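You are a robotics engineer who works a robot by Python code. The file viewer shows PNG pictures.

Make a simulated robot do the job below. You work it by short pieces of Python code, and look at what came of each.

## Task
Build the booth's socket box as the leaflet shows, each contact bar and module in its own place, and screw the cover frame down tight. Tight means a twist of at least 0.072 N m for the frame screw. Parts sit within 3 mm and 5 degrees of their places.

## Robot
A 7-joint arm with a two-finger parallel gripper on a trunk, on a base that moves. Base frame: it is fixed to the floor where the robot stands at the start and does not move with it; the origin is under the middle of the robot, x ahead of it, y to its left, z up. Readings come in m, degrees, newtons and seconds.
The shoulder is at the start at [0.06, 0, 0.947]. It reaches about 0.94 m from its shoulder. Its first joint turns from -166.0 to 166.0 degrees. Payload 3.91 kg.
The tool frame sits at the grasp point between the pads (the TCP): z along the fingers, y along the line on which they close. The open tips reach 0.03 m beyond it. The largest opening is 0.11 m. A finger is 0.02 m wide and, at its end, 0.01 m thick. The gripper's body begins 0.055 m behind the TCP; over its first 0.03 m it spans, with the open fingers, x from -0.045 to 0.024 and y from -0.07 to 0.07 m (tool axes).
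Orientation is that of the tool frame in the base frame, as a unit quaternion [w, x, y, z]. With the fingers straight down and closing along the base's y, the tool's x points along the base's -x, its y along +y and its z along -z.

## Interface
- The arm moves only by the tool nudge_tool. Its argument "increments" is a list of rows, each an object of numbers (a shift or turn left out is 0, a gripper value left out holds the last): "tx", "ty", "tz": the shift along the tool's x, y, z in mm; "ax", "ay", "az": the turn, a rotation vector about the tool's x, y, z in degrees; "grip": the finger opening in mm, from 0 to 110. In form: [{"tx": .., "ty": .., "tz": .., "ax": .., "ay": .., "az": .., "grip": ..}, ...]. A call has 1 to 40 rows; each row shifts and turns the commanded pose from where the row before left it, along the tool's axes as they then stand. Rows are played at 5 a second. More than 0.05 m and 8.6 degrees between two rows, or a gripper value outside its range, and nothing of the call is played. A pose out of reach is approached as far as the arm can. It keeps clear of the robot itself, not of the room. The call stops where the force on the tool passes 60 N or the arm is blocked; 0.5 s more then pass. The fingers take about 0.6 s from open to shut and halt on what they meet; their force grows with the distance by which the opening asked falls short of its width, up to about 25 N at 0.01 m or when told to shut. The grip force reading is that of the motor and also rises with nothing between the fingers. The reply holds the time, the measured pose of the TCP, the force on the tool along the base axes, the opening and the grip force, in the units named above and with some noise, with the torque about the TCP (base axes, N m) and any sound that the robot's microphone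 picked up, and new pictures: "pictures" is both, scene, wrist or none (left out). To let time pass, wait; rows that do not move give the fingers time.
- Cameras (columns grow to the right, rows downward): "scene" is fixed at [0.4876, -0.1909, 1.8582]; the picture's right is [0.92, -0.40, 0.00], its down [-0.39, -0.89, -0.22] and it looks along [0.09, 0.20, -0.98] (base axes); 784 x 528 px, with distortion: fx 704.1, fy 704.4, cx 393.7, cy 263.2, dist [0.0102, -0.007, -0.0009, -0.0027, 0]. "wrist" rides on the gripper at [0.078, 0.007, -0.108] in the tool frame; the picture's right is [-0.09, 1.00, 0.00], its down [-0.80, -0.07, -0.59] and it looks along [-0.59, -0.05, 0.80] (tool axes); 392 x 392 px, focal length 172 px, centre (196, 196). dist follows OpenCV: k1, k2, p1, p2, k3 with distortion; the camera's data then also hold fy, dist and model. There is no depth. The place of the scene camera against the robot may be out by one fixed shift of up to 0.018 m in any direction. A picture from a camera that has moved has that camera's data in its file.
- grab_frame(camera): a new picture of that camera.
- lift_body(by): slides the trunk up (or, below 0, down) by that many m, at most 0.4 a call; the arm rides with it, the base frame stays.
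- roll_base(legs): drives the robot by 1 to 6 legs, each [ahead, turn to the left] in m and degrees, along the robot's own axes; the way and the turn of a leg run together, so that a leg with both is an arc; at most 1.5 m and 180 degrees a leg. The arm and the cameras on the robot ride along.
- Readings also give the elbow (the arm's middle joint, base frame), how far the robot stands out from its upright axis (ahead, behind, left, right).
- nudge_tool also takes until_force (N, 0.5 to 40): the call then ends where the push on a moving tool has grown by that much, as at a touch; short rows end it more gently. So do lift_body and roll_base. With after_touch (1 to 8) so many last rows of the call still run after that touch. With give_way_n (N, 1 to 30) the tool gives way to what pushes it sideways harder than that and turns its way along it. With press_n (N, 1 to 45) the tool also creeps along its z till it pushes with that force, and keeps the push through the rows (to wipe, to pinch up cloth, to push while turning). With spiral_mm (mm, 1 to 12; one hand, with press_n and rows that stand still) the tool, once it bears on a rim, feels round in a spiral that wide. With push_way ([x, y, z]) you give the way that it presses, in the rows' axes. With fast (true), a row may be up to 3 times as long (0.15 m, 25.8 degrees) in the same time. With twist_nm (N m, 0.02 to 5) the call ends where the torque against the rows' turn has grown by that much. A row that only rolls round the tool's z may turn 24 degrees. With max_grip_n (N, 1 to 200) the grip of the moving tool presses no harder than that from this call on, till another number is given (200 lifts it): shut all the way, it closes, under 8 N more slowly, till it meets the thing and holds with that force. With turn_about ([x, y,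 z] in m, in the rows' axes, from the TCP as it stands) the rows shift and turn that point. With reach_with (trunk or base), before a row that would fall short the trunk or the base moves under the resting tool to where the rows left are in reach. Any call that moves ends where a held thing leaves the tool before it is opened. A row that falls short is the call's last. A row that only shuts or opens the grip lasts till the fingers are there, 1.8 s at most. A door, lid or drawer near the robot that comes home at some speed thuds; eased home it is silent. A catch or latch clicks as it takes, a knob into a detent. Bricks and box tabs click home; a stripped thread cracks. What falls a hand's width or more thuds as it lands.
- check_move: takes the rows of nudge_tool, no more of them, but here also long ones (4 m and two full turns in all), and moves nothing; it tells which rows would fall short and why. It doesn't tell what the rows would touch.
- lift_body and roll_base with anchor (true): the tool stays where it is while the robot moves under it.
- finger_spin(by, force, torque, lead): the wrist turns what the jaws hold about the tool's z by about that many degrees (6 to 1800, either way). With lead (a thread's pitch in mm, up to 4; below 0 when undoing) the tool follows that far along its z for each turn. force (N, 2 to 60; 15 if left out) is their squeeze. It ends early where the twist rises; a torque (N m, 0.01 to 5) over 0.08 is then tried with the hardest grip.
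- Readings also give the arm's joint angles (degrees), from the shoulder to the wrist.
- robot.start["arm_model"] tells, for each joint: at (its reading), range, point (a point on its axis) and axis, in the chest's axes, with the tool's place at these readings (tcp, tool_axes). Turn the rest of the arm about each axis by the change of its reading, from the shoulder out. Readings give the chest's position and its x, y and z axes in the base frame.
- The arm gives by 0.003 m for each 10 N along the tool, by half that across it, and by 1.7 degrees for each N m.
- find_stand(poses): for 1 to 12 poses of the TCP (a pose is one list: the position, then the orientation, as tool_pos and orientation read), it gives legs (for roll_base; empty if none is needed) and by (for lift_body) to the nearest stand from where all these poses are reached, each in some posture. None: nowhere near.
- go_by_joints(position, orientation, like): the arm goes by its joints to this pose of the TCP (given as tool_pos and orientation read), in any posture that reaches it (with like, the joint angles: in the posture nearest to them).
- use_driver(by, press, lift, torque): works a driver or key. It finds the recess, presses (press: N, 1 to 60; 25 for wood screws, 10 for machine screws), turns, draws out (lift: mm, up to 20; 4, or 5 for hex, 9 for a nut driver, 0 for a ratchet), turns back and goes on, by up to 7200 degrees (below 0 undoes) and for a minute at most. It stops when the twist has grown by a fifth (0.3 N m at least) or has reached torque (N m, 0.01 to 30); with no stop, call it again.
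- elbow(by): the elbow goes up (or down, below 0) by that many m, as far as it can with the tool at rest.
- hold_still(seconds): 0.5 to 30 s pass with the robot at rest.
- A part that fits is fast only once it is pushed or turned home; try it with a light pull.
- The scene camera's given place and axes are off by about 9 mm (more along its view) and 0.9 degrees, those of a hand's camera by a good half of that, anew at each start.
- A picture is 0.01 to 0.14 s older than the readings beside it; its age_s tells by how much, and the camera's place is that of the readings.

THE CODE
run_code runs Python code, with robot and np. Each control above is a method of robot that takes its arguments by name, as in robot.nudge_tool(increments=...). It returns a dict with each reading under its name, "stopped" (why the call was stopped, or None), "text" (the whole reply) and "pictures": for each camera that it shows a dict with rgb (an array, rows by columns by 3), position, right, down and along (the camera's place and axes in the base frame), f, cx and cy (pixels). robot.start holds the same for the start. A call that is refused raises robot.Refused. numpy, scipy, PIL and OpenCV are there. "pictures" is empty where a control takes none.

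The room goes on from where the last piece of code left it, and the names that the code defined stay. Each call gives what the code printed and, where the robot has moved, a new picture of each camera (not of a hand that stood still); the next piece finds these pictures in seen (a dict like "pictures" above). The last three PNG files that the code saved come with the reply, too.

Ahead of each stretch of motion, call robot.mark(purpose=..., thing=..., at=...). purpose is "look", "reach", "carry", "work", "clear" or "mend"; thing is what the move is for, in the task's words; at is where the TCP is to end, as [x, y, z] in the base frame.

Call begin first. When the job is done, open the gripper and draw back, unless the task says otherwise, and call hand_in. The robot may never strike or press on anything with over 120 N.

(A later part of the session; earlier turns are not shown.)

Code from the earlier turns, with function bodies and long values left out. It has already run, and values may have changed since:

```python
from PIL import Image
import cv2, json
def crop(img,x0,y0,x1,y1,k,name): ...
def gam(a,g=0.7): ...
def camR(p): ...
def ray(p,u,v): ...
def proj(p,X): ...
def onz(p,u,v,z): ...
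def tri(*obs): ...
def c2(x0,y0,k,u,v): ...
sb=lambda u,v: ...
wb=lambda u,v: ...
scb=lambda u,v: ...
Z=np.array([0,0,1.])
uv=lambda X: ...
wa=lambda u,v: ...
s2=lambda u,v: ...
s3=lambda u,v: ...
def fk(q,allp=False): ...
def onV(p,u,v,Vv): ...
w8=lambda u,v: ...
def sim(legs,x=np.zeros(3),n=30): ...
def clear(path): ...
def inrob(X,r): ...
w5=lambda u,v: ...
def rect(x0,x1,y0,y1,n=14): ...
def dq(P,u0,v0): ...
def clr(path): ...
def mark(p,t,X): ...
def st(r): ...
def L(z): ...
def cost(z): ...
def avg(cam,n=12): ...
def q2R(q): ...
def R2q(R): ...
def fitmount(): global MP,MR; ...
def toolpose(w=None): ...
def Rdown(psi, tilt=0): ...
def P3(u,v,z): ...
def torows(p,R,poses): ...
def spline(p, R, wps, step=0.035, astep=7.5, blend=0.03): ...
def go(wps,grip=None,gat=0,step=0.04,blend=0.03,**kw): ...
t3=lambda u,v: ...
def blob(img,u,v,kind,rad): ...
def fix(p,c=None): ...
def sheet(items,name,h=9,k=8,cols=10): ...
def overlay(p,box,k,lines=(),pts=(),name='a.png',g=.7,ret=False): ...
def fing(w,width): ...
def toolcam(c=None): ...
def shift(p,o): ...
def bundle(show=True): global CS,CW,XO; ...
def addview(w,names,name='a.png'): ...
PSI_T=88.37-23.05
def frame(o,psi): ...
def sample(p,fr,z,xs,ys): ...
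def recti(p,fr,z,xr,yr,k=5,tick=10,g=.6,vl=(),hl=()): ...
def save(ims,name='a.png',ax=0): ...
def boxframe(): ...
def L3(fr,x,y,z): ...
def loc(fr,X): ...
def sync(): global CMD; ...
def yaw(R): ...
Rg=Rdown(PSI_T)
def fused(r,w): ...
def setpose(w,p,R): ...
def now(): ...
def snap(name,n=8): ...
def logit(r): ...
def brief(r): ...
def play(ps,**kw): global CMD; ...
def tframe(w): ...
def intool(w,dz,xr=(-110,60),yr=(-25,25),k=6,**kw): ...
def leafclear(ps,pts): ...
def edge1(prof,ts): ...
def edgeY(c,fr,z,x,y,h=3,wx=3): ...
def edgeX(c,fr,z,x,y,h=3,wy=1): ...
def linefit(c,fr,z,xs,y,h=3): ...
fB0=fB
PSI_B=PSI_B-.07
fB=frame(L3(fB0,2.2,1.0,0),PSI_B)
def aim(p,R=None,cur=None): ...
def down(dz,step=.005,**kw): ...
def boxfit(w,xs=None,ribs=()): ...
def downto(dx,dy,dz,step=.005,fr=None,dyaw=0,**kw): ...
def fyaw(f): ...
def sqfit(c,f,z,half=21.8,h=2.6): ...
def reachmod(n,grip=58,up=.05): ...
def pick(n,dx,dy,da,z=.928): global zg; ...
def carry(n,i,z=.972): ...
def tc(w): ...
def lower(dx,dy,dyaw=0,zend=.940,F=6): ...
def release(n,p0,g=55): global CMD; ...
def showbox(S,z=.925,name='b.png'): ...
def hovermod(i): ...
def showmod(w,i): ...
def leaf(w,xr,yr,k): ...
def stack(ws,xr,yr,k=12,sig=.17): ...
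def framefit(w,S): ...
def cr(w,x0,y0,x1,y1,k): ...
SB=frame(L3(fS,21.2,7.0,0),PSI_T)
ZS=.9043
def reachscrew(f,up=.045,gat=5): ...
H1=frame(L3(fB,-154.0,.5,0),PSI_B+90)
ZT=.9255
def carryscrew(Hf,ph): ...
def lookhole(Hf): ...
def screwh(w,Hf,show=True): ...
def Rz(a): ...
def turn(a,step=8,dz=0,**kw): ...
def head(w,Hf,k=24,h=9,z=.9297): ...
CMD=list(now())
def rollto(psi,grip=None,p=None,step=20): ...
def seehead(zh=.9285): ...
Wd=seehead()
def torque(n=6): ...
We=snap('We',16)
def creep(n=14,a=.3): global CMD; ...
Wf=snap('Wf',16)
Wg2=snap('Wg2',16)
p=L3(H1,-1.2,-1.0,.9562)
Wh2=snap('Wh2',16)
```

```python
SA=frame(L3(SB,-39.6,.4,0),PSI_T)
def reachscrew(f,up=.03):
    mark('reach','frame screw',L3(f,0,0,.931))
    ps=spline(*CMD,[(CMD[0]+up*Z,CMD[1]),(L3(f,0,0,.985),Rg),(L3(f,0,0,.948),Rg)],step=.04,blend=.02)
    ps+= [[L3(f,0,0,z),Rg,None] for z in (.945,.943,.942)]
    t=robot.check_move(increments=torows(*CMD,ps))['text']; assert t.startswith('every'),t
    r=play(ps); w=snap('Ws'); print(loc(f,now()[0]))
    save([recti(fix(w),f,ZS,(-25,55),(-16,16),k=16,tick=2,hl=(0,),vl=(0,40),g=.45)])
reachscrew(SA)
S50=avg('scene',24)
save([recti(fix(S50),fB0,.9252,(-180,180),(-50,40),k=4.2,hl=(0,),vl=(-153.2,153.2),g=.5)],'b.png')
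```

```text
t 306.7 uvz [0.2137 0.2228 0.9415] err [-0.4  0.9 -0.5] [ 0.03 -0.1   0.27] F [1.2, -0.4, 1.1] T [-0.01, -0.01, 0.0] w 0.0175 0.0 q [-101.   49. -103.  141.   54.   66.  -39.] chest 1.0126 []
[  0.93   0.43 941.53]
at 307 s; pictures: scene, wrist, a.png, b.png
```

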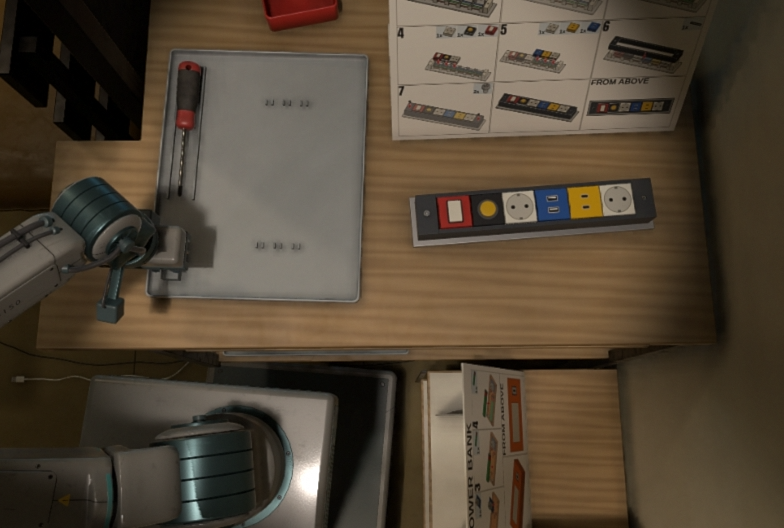

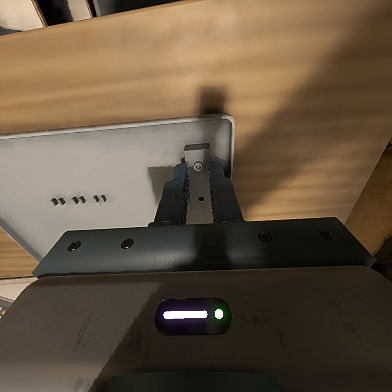

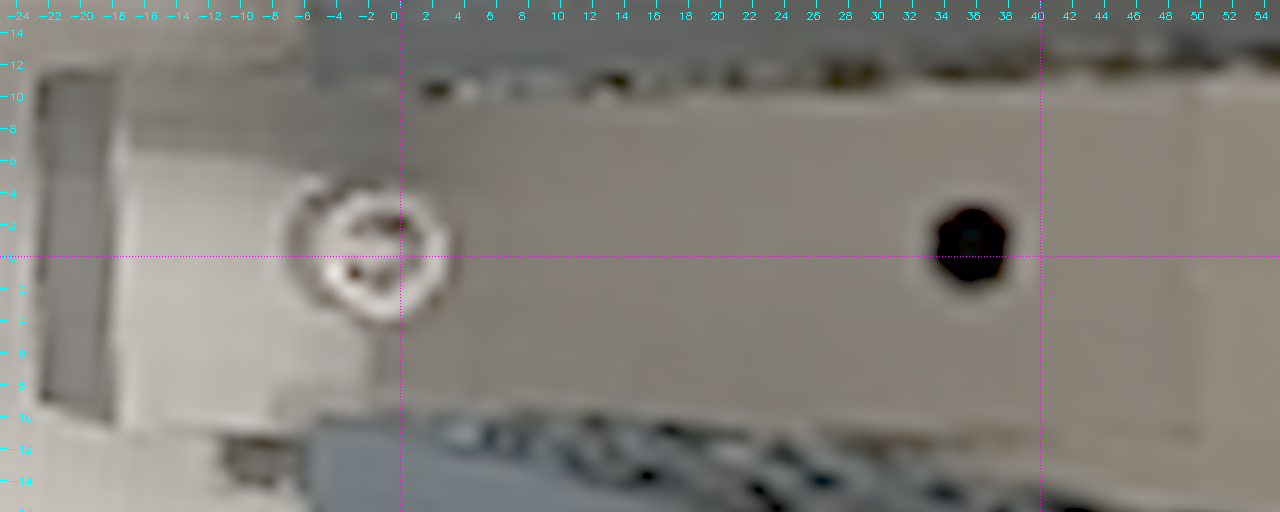

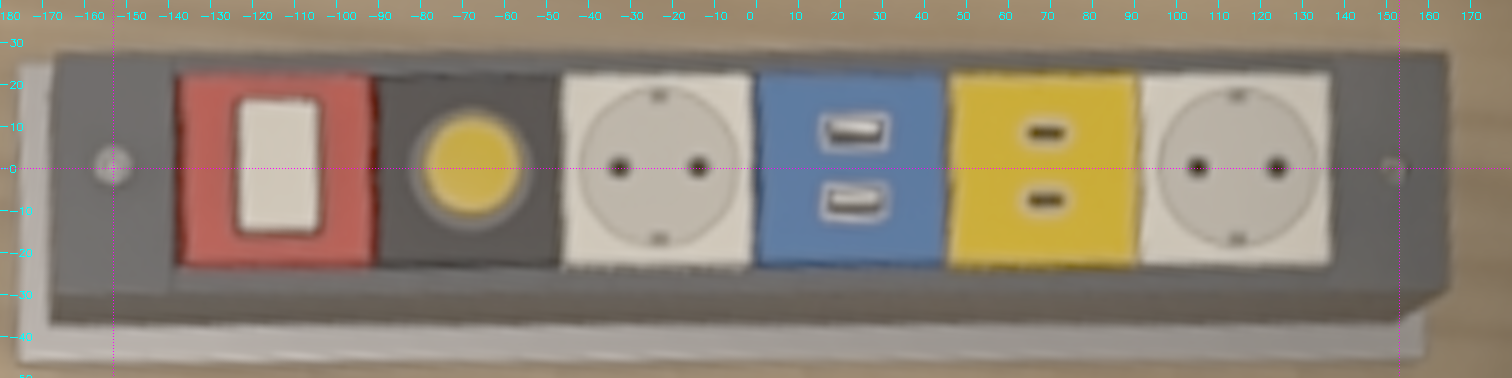

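```python
p=CMD[0]+(-1.0*SA[1])/1000; R=CMD[1]
r=play([[p-Z*d,R,14.4 if d==.004 else None] for d in (.004,.007,.009,.0105,.012,.0135,.015,.016)],until_force=3); print(loc(SA,now()[0])); ztouch=now()[0][2]
assert abs(ztouch-.930)<.002
w=snap('Ws2'); save([recti(fix(w),SA,ZS,(-25,55),(-16,16),k=12,tick=2,hl=(0,),vl=(0,40),g=.45)],'b.png')
p=CMD[0]+.0006*Z; R=CMD[1]
r=play([[p,R,None],[p,R,0],[p,R,None]]); print(loc(SA,now()[0])); zg=now()[0][2]
assert .005<r['gripper_width']<.0095
H2=frame(L3(fB,153.6,-1.2,0),PSI_B+90)
W51=carryscrew(H2,p)
```

```text
t 308.7 uvz [0.2138 0.2214 0.9301] err [0. 0. 0.] [0. 0. 0.] F [0.1, 0.8, 0.0] T [0.03, 0.01, 0.0] w 0.0145 0.1 q [-101.   49. -101.  142.   56.   65.  -40.] chest 1.0126 ["stopped in row 7: the force on the tool changed by as much as was asked; the commanded pose now lies on the row's line, as far along as the tool got"]
[ -0.4    0.26 930.06]
t 309.5 uvz [0.2139 0.2213 0.9311] err [ 0.1 -0.1  0.5] [ 0.04 -0.04  0.03] F [-0.5, 0.7, 0.6] T [-0.01, 0.01, 0.0] w 0.0081 25.1 q [-101.   49. -101.  142.   55.   65.  -40.] chest 1.0126 ['mean force: [0.21, -0.2, -0.18]']
[ -0.51   0.2  931.13]
t 314.7 uvz [0.8799 0.3201 0.9796] err [0.7 1.5 0.6] [-0.14  0.11 -0.14] F [-0.1, 0.7, 1.4] T [-0.03, 0.04, 0.02] w 0.0081 24.7 q [ 36.  62. -52.  45.  44.  88. -78.] chest 1.013 []
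[  1.42  -0.8  979.56] [ -72.15    3.43 1085.25] [-0.1064  0.1414]
at 315 s; pictures: scene, wrist, b.png, a.png
```

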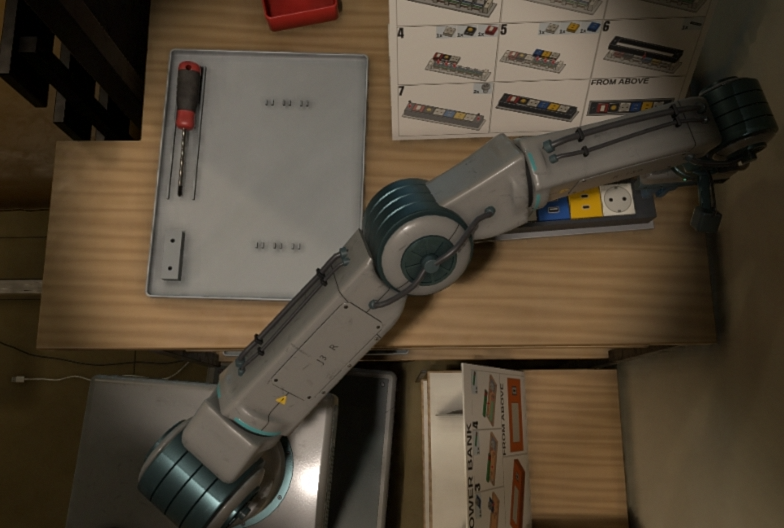

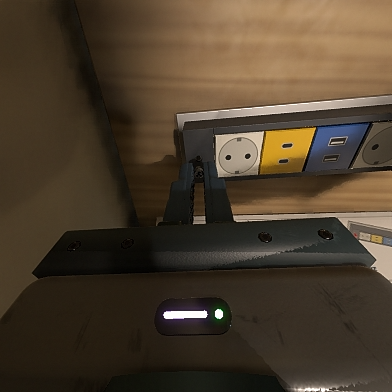

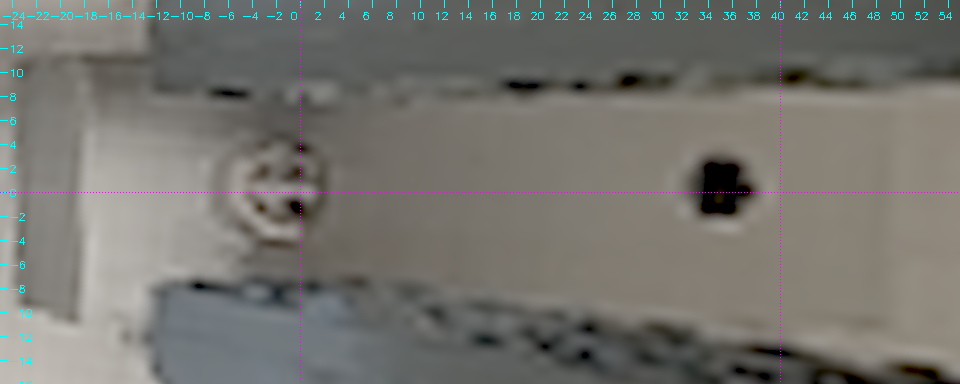

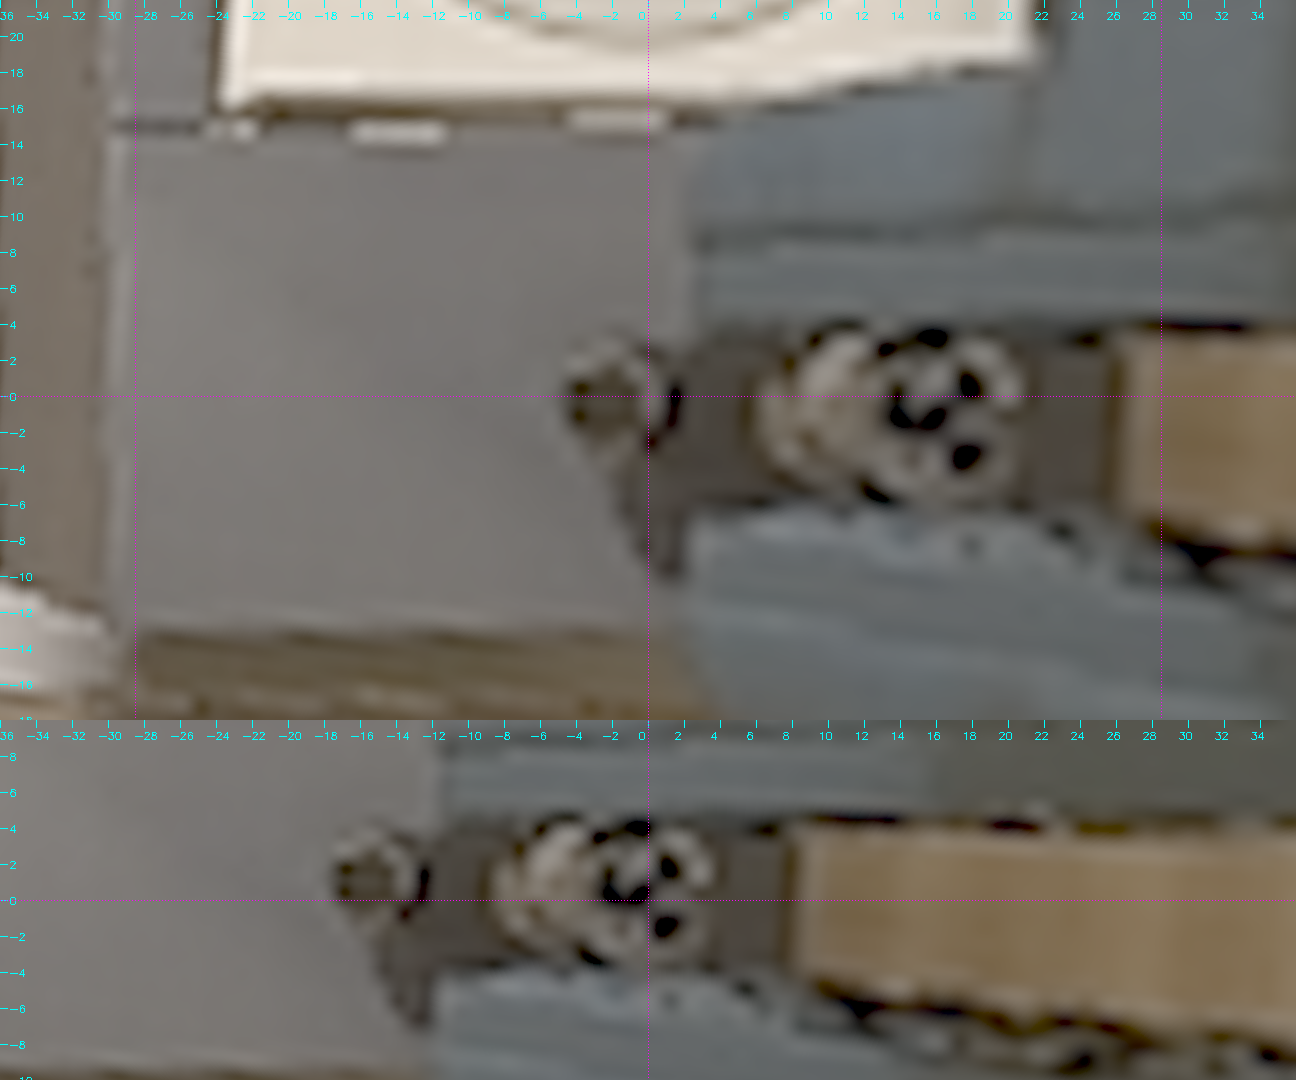

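```python
p=CMD[0]+(-1.9*H2[1]+.2*H2[2])/1000-.009*Z; R=CMD[1]
r=play([[p+.005*Z,R,None],[p+.002*Z,R,None],[p,R,None],[p,R,None]])
W52=lookhole(H2)
c=fix(W52); print('table edge',[uv(onz(c,*q,.884)) for q in ((73,0),(104,100),(134,200))])
crop(gam(W52['rgb'],.35),0,0,200,260,4,'b.png')
```

```text
t 315.6 uvz [0.8804 0.3186 0.9701] err [1.3 1.9 0.1] [-0.05  0.11 -0.14] F [0.2, -0.3, 0.4] T [0.01, -0.03, 0.0] w 0.0081 25.0 q [ 35.  62. -54.  47.  46.  87. -80.] chest 1.0128 []
[ -0.09  -1.2  970.14] [ -73.66    3.22 1075.83] [-0.1109  0.0466]
table edge [array([0.9757, 0.2016, 0.884 ]), array([0.9733, 0.2683, 0.884 ]), array([0.9702, 0.3928, 0.884 ])]
at 316 s; pictures: scene, wrist, a.png, b.png
```

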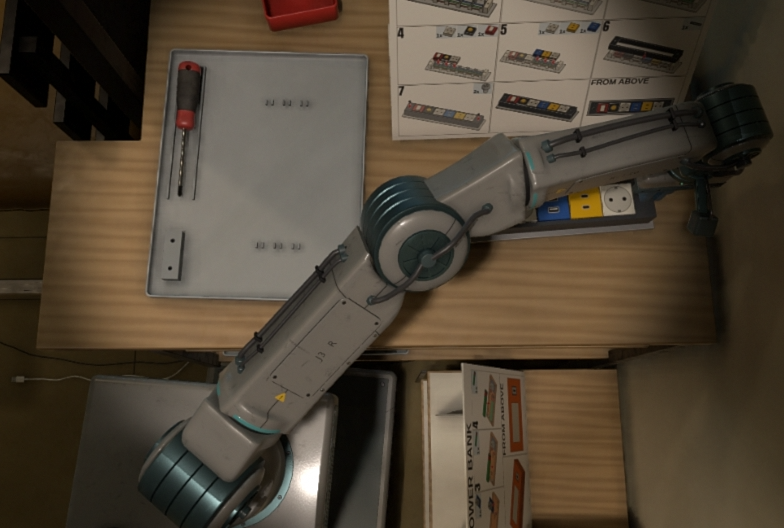

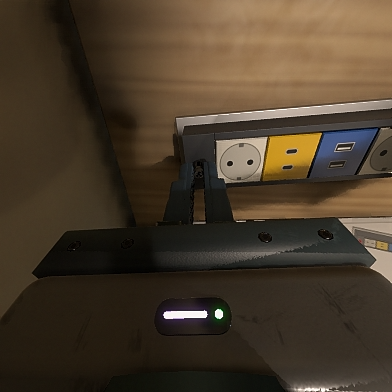

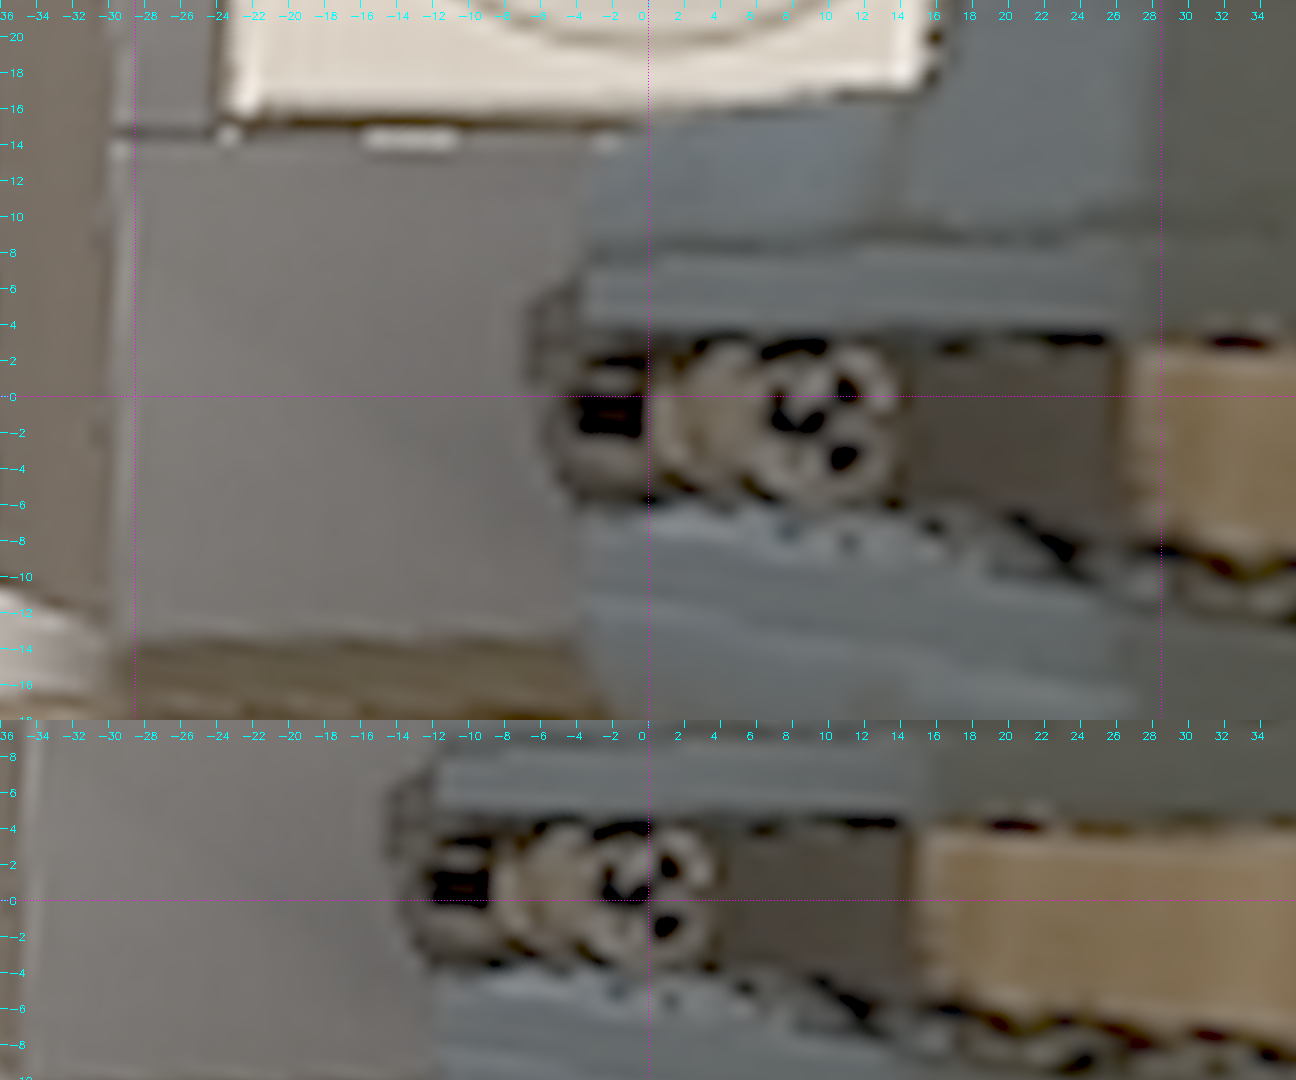

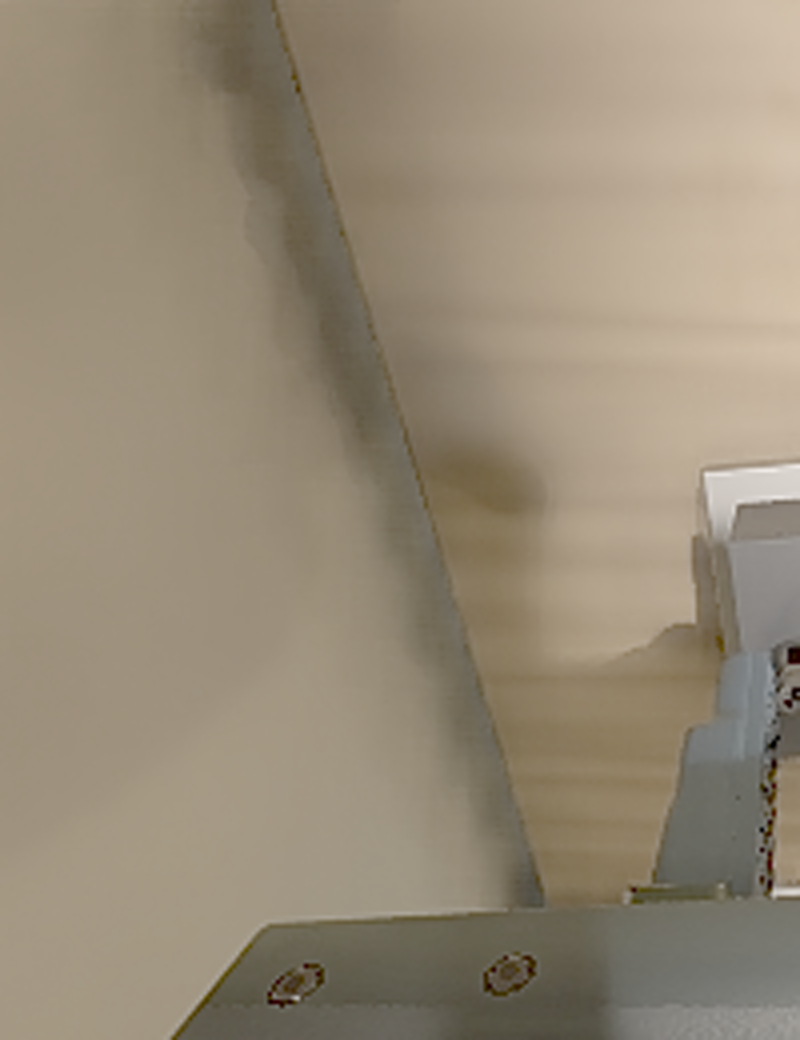

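```python
p=CMD[0]+(-.4*H2[1]+.1*H2[2])/1000; R=CMD[1]
r=play([[p-Z*d,R,None] for d in np.r_[.0005,np.arange(.002,.016,.0015)]],until_force=3.5); print(loc(H2,now()[0]))
W53=lookhole(H2)
rows=torows(*CMD,[[CMD[0],Rz(-a)@CMD[1],None] for a in np.arange(10,200,10)])
print(robot.check_move(increments=rows)['text'])
```

```text
t 318.4 uvz [0.8799 0.3177 0.9586] err [0. 0. 0.] [0. 0. 0.] F [-0.4, 0.4, 0.8] T [0.01, -0.02, 0.0] w 0.0081 25.4 q [ 34.  63. -54.  48.  46.  85. -80.] chest 1.0128 ["stopped in row 11: the force on the tool changed by as much as was asked; the commanded pose now lies on the row's line, as far along as the tool got"]
[ -1.03  -0.63 958.6 ]
[ -1.03  -0.63 958.6 ] [ -74.66    3.8  1064.24] [-0.0741  0.0392]
every row is in reach
at 318 s; pictures: scene, wrist, a.png
```

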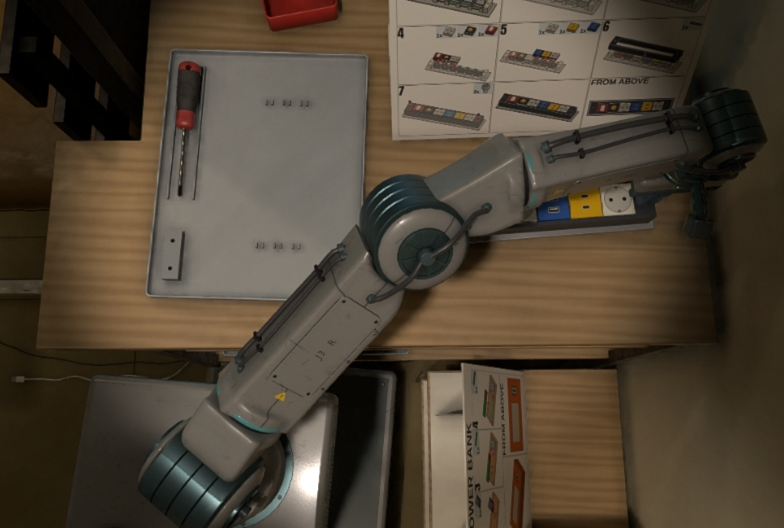

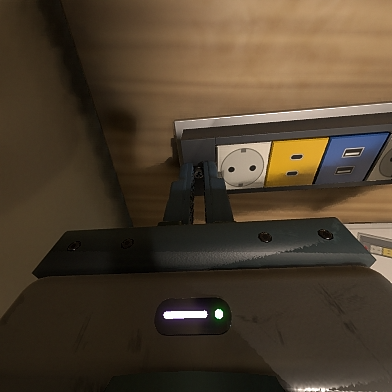

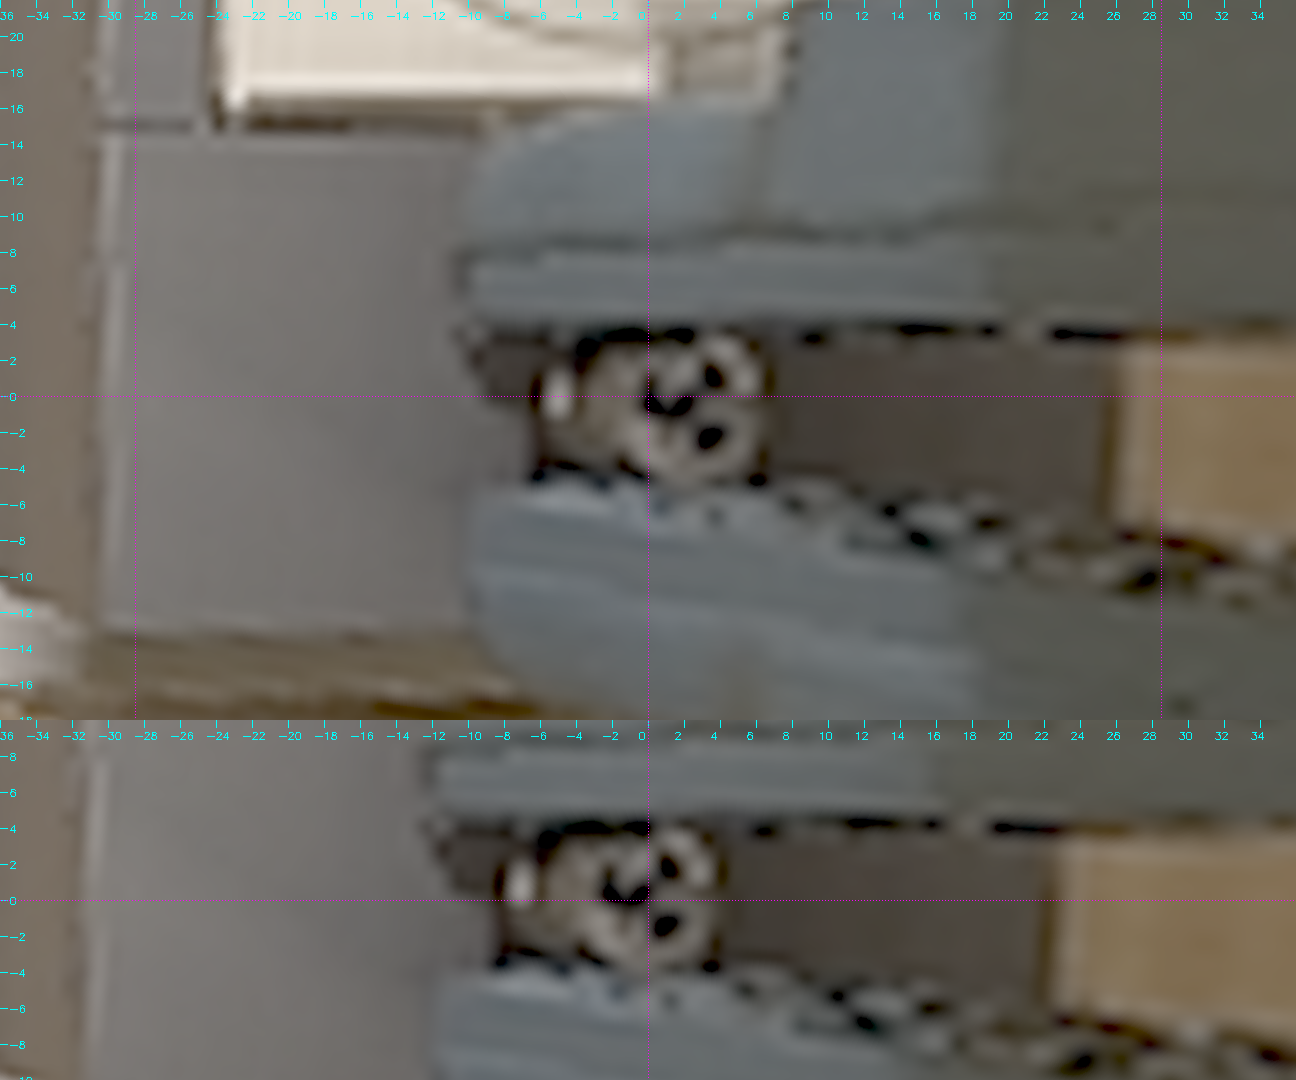

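```python
def sweep(a,step,dz=0,dp=np.zeros(3),C=None):
    C=C or CMD; n=1
    while True:
        v=np.minimum(1,np.minimum(np.arange(n)+1,n-np.arange(n))/2.)
        if v.sum()*step>=abs(a): break
        n+=1
    return [[C[0]+(dp-Z*dz)*x,Rz(-a*x)@C[1],None] for x in np.cumsum(v)/v.sum()]
mark('work','frame screw',now()[0]-.003*Z)
C=[CMD[0]-.0007*Z,Rdown(yaw(CMD[1]))]
r=play([[C[0],C[1],None]]+sweep(190,13,.00037,C=C)); print(loc(H2,now()[0]),yaw(now()[1])-PSI_B); TURNED=190
r=play([[CMD[0],CMD[1],16]]); print(loc(H2,now()[0]))
W54=lookhole(H2)
```

```text
t 322.1 uvz [0.8796 0.3176 0.9589] err [-0.4 -0.1  1.4] [-0.14 -0.1   0.4 ] F [1.0, -0.2, 2.0] T [-0.01, -0.03, 0.01] w 0.0081 24.7 q [ 30.  70. -74.  49.  64.  92. 105.] chest 1.013 []
[ -1.07  -0.25 958.9 ] -100.25857957723315
t 322.6 uvz [0.8792 0.318  0.9577] err [-0.7  0.3  0.1] [-0.08 -0.15  0.14] F [0.3, 0.4, 0.1] T [0.01, -0.05, 0.04] w 0.016 0.1 q [ 30.  70. -74.  49.  64.  92. 105.] chest 1.0129 ['mean force: [0.4, -0.07, 1.45]']
[ -0.67   0.06 957.66]
[ -0.67   0.06 957.66] [  71.45  -17.24 1063.02] [-0.158  -0.0581]
at 323 s; pictures: scene, wrist, a.png
```

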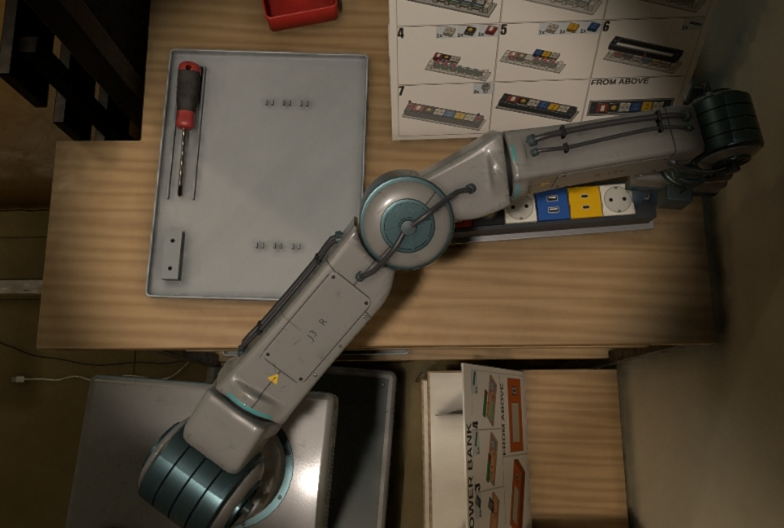

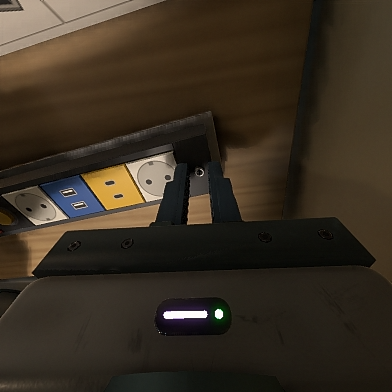

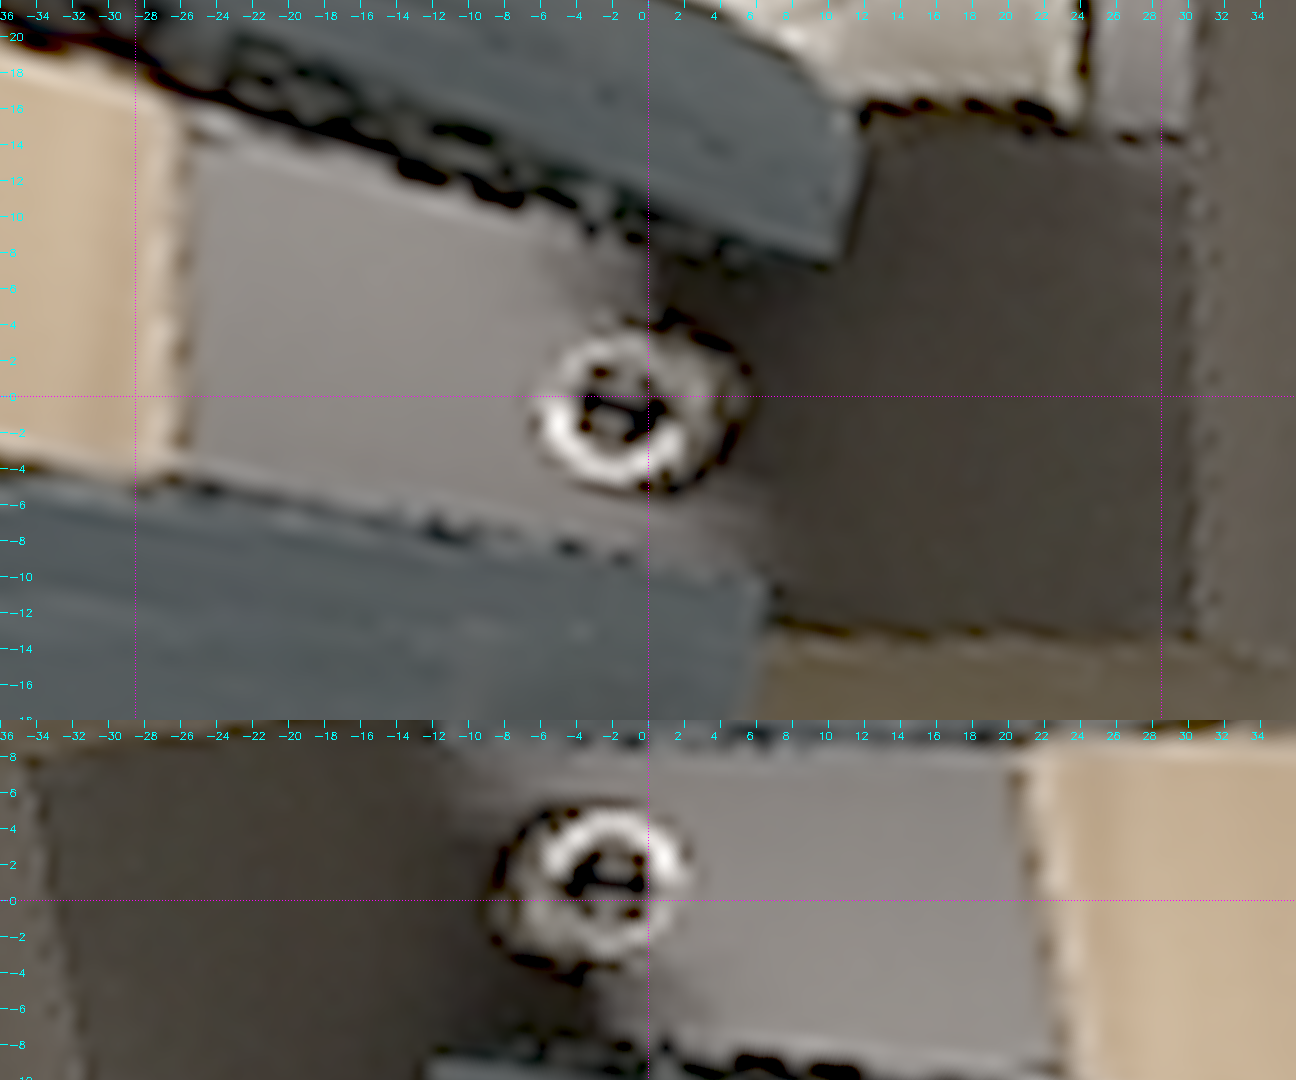

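```python
def stroke(z,pre=.0004,a=215,c=(-.5,-.6),look=False):
    global TURNED
    p=L3(H2,*c,z)
    ps=sweep(-a,23.5,dp=p-CMD[0]); ps.append([ps[-1][0],ps[-1][1],0])
    r=robot.nudge_tool(increments=torows(*CMD,ps)); logit(r); CMD[:]=ps[-1][:2]; w1=r['gripper_width']; F1=r['ft_force']; z1=loc(H2,now()[0])
    assert not r['stopped'] and w1>.0065,r['text']
    ps=sweep(a,15,.0007*a/360,C=[CMD[0]-pre*Z,CMD[1]])
    r=robot.nudge_tool(increments=torows(*CMD,ps),twist_nm=.1); logit(r)
    if r['stopped']:
        CMD[:]=now(); brief(r); return False
    CMD[:]=ps[-1][:2]; TURNED+=a
    print(TURNED,'start',z1,w1,F1,'end',loc(H2,now()[0]),r['gripper_width'],r['ft_force'],r['wrist_torque'],np.round(r['joint angles']))
    r=robot.nudge_tool(increments=[{'grip':16}]); logit(r); return True
def rec(Hf=None): return recti(fix(snap('Wh')),Hf or H2,ZT,(-33,35),(-9,9),k=16,tick=2,hl=(0,),vl=(0,),g=.45)
ims=[recti(fix(W54),H2,ZT,(-33,35),(-9,9),k=16,tick=2,hl=(0,),vl=(0,),g=.45)]
for z in (.9588,.9584):
    if not stroke(z,pre=.0009): break
    ims.append(rec())
save(ims)
```

```text
405 start [  0.5   -0.65 959.69] 0.0078 [1.9, -0.2, 0.2] end [  1.6   -0.43 957.62] 0.0077 [6.8, 1.3, 0.2] [0.09, -0.15, 0.02] [ 30.  69. -73.  49.  64.  91. 105.]
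620 start [  0.75   0.2  959.34] 0.0075 [1.9, 0.9, 1.0] end [  0.44   0.36 958.59] 0.0075 [1.6, -1.6, 1.0] [-0.03, -0.06, -0.02] [ 30.  69. -73.  49.  64.  91. 105.]
at 337 s; pictures: scene, wrist, a.png
```

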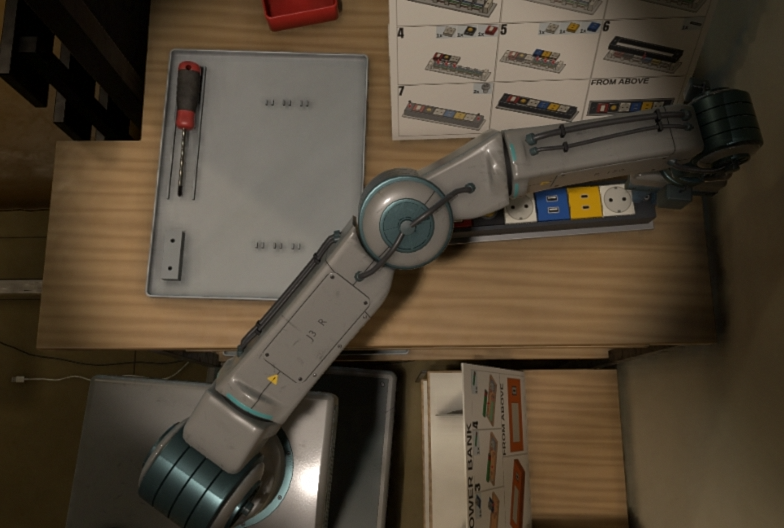

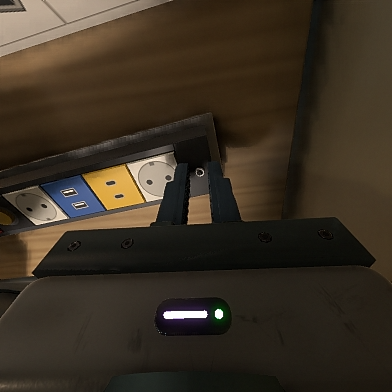

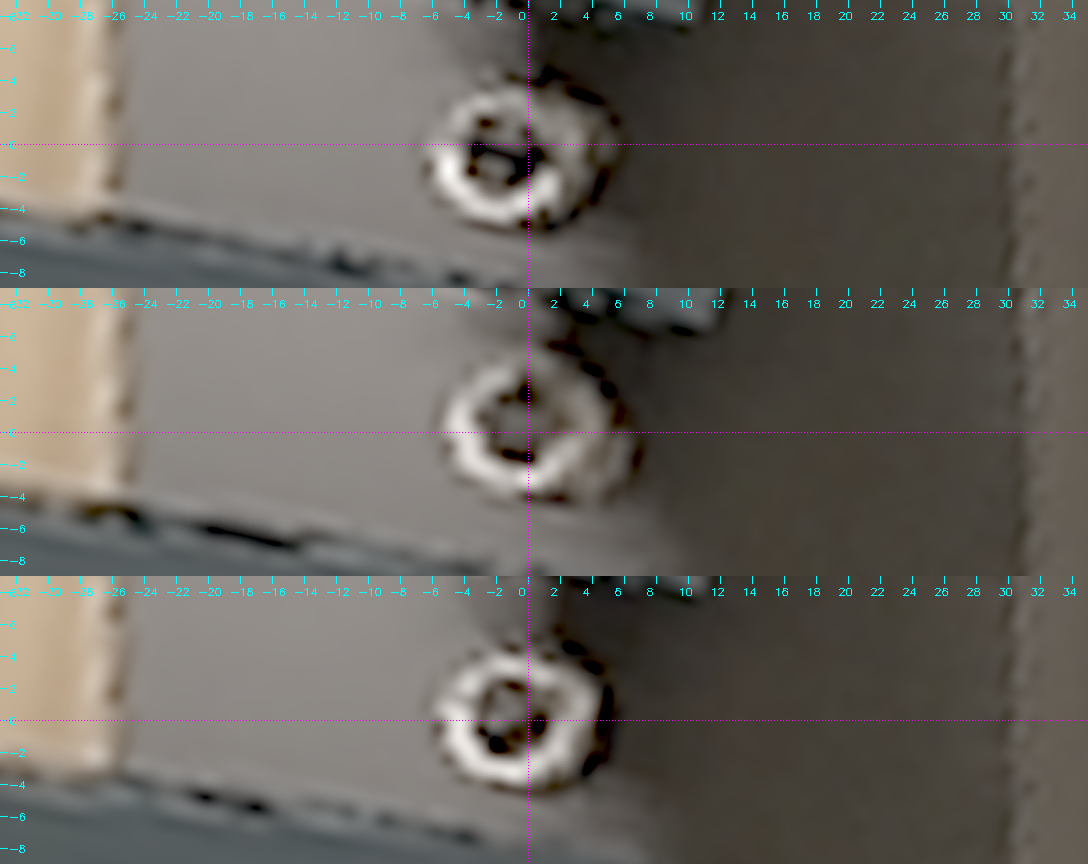

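```python
ims=[ims[-1]]
for z in (.9572,.9568,.9564,.9560,.9559):
    if not stroke(z,pre=0,c=(-.2,-1.1)): break
    ims.append(rec())
save(ims)
```

```text
835 start [ -0.26  -0.66 957.63] 0.0074 [-0.7, -0.9, -0.4] end [ -0.27  -0.01 957.6 ] 0.0079 [-1.0, -0.2, -0.3] [0.0, 0.03, 0.02] [ 30.  69. -72.  49.  63.  91. 105.]
1050 start [  0.77  -0.01 958.19] 0.0078 [-0.3, 0.5, 1.1] end [  0.77  -0.6  957.62] 0.0078 [-0.4, 0.0, -0.2] [0.03, -0.02, -0.02] [ 30.  70. -73.  48.  64.  92. 105.]
t 357.7 uvz [0.8794 0.3181 0.9585] err [0. 0. 0.] [0. 0. 0.] F [-0.7, -0.1, 2.0] T [-0.03, -0.03, 0.02] w 0.0 19.6 q [ 32.  66. -65.  49.  56.  88.  32.] chest 1.0143 ['stopped in row 11: the held thing left the tool; the commanded pose is now the measured one']
at 358 s; pictures: scene, wrist, a.png
```

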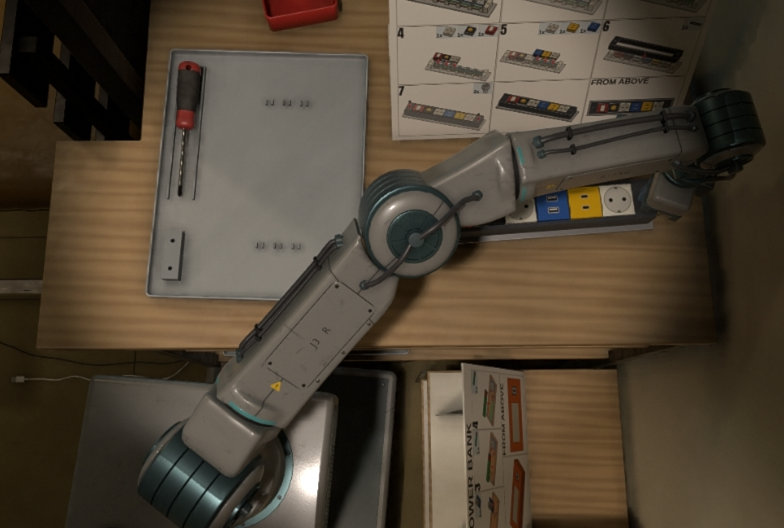

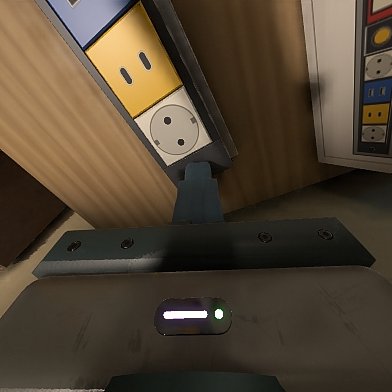

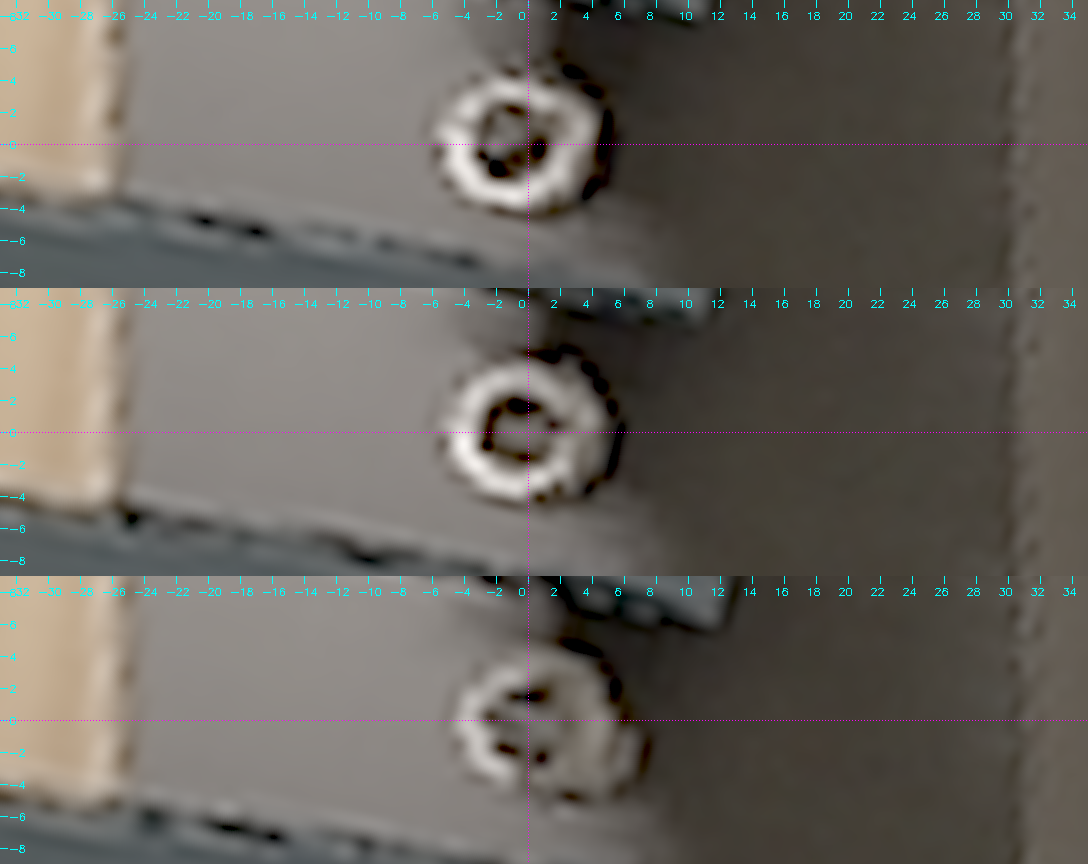

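```python
import inspect
p,R=now(); print(uv(p),p,yaw(R),PSI_B)
```

```text
[0.8794 0.3181 0.9585] [ 0.9338 -0.0516  0.9585] -43.57121993768725 -18.579414984865895
at 358 s; pictures: none, as the robot has not moved
```

```python
w=snap('W90'); S=avg('scene',12)
a=cv2.resize(gam(w['rgb'],.6).astype(np.uint8),None,fx=2.5,fy=2.5,interpolation=cv2.INTER_CUBIC); Image.fromarray(a).save('w.png')
Image.fromarray(cv2.resize(gam(S['rgb'],.8).astype(np.uint8),None,fx=2,fy=2,interpolation=cv2.INTER_CUBIC)).save('s.png')
save([head(w,H2,k=24,h=14)],'a.png')
r=robot.grab_frame(camera='wrist'); print(r['text'])
```

```text
taken
at 358 s; pictures: w.png, s.png, a.png
```

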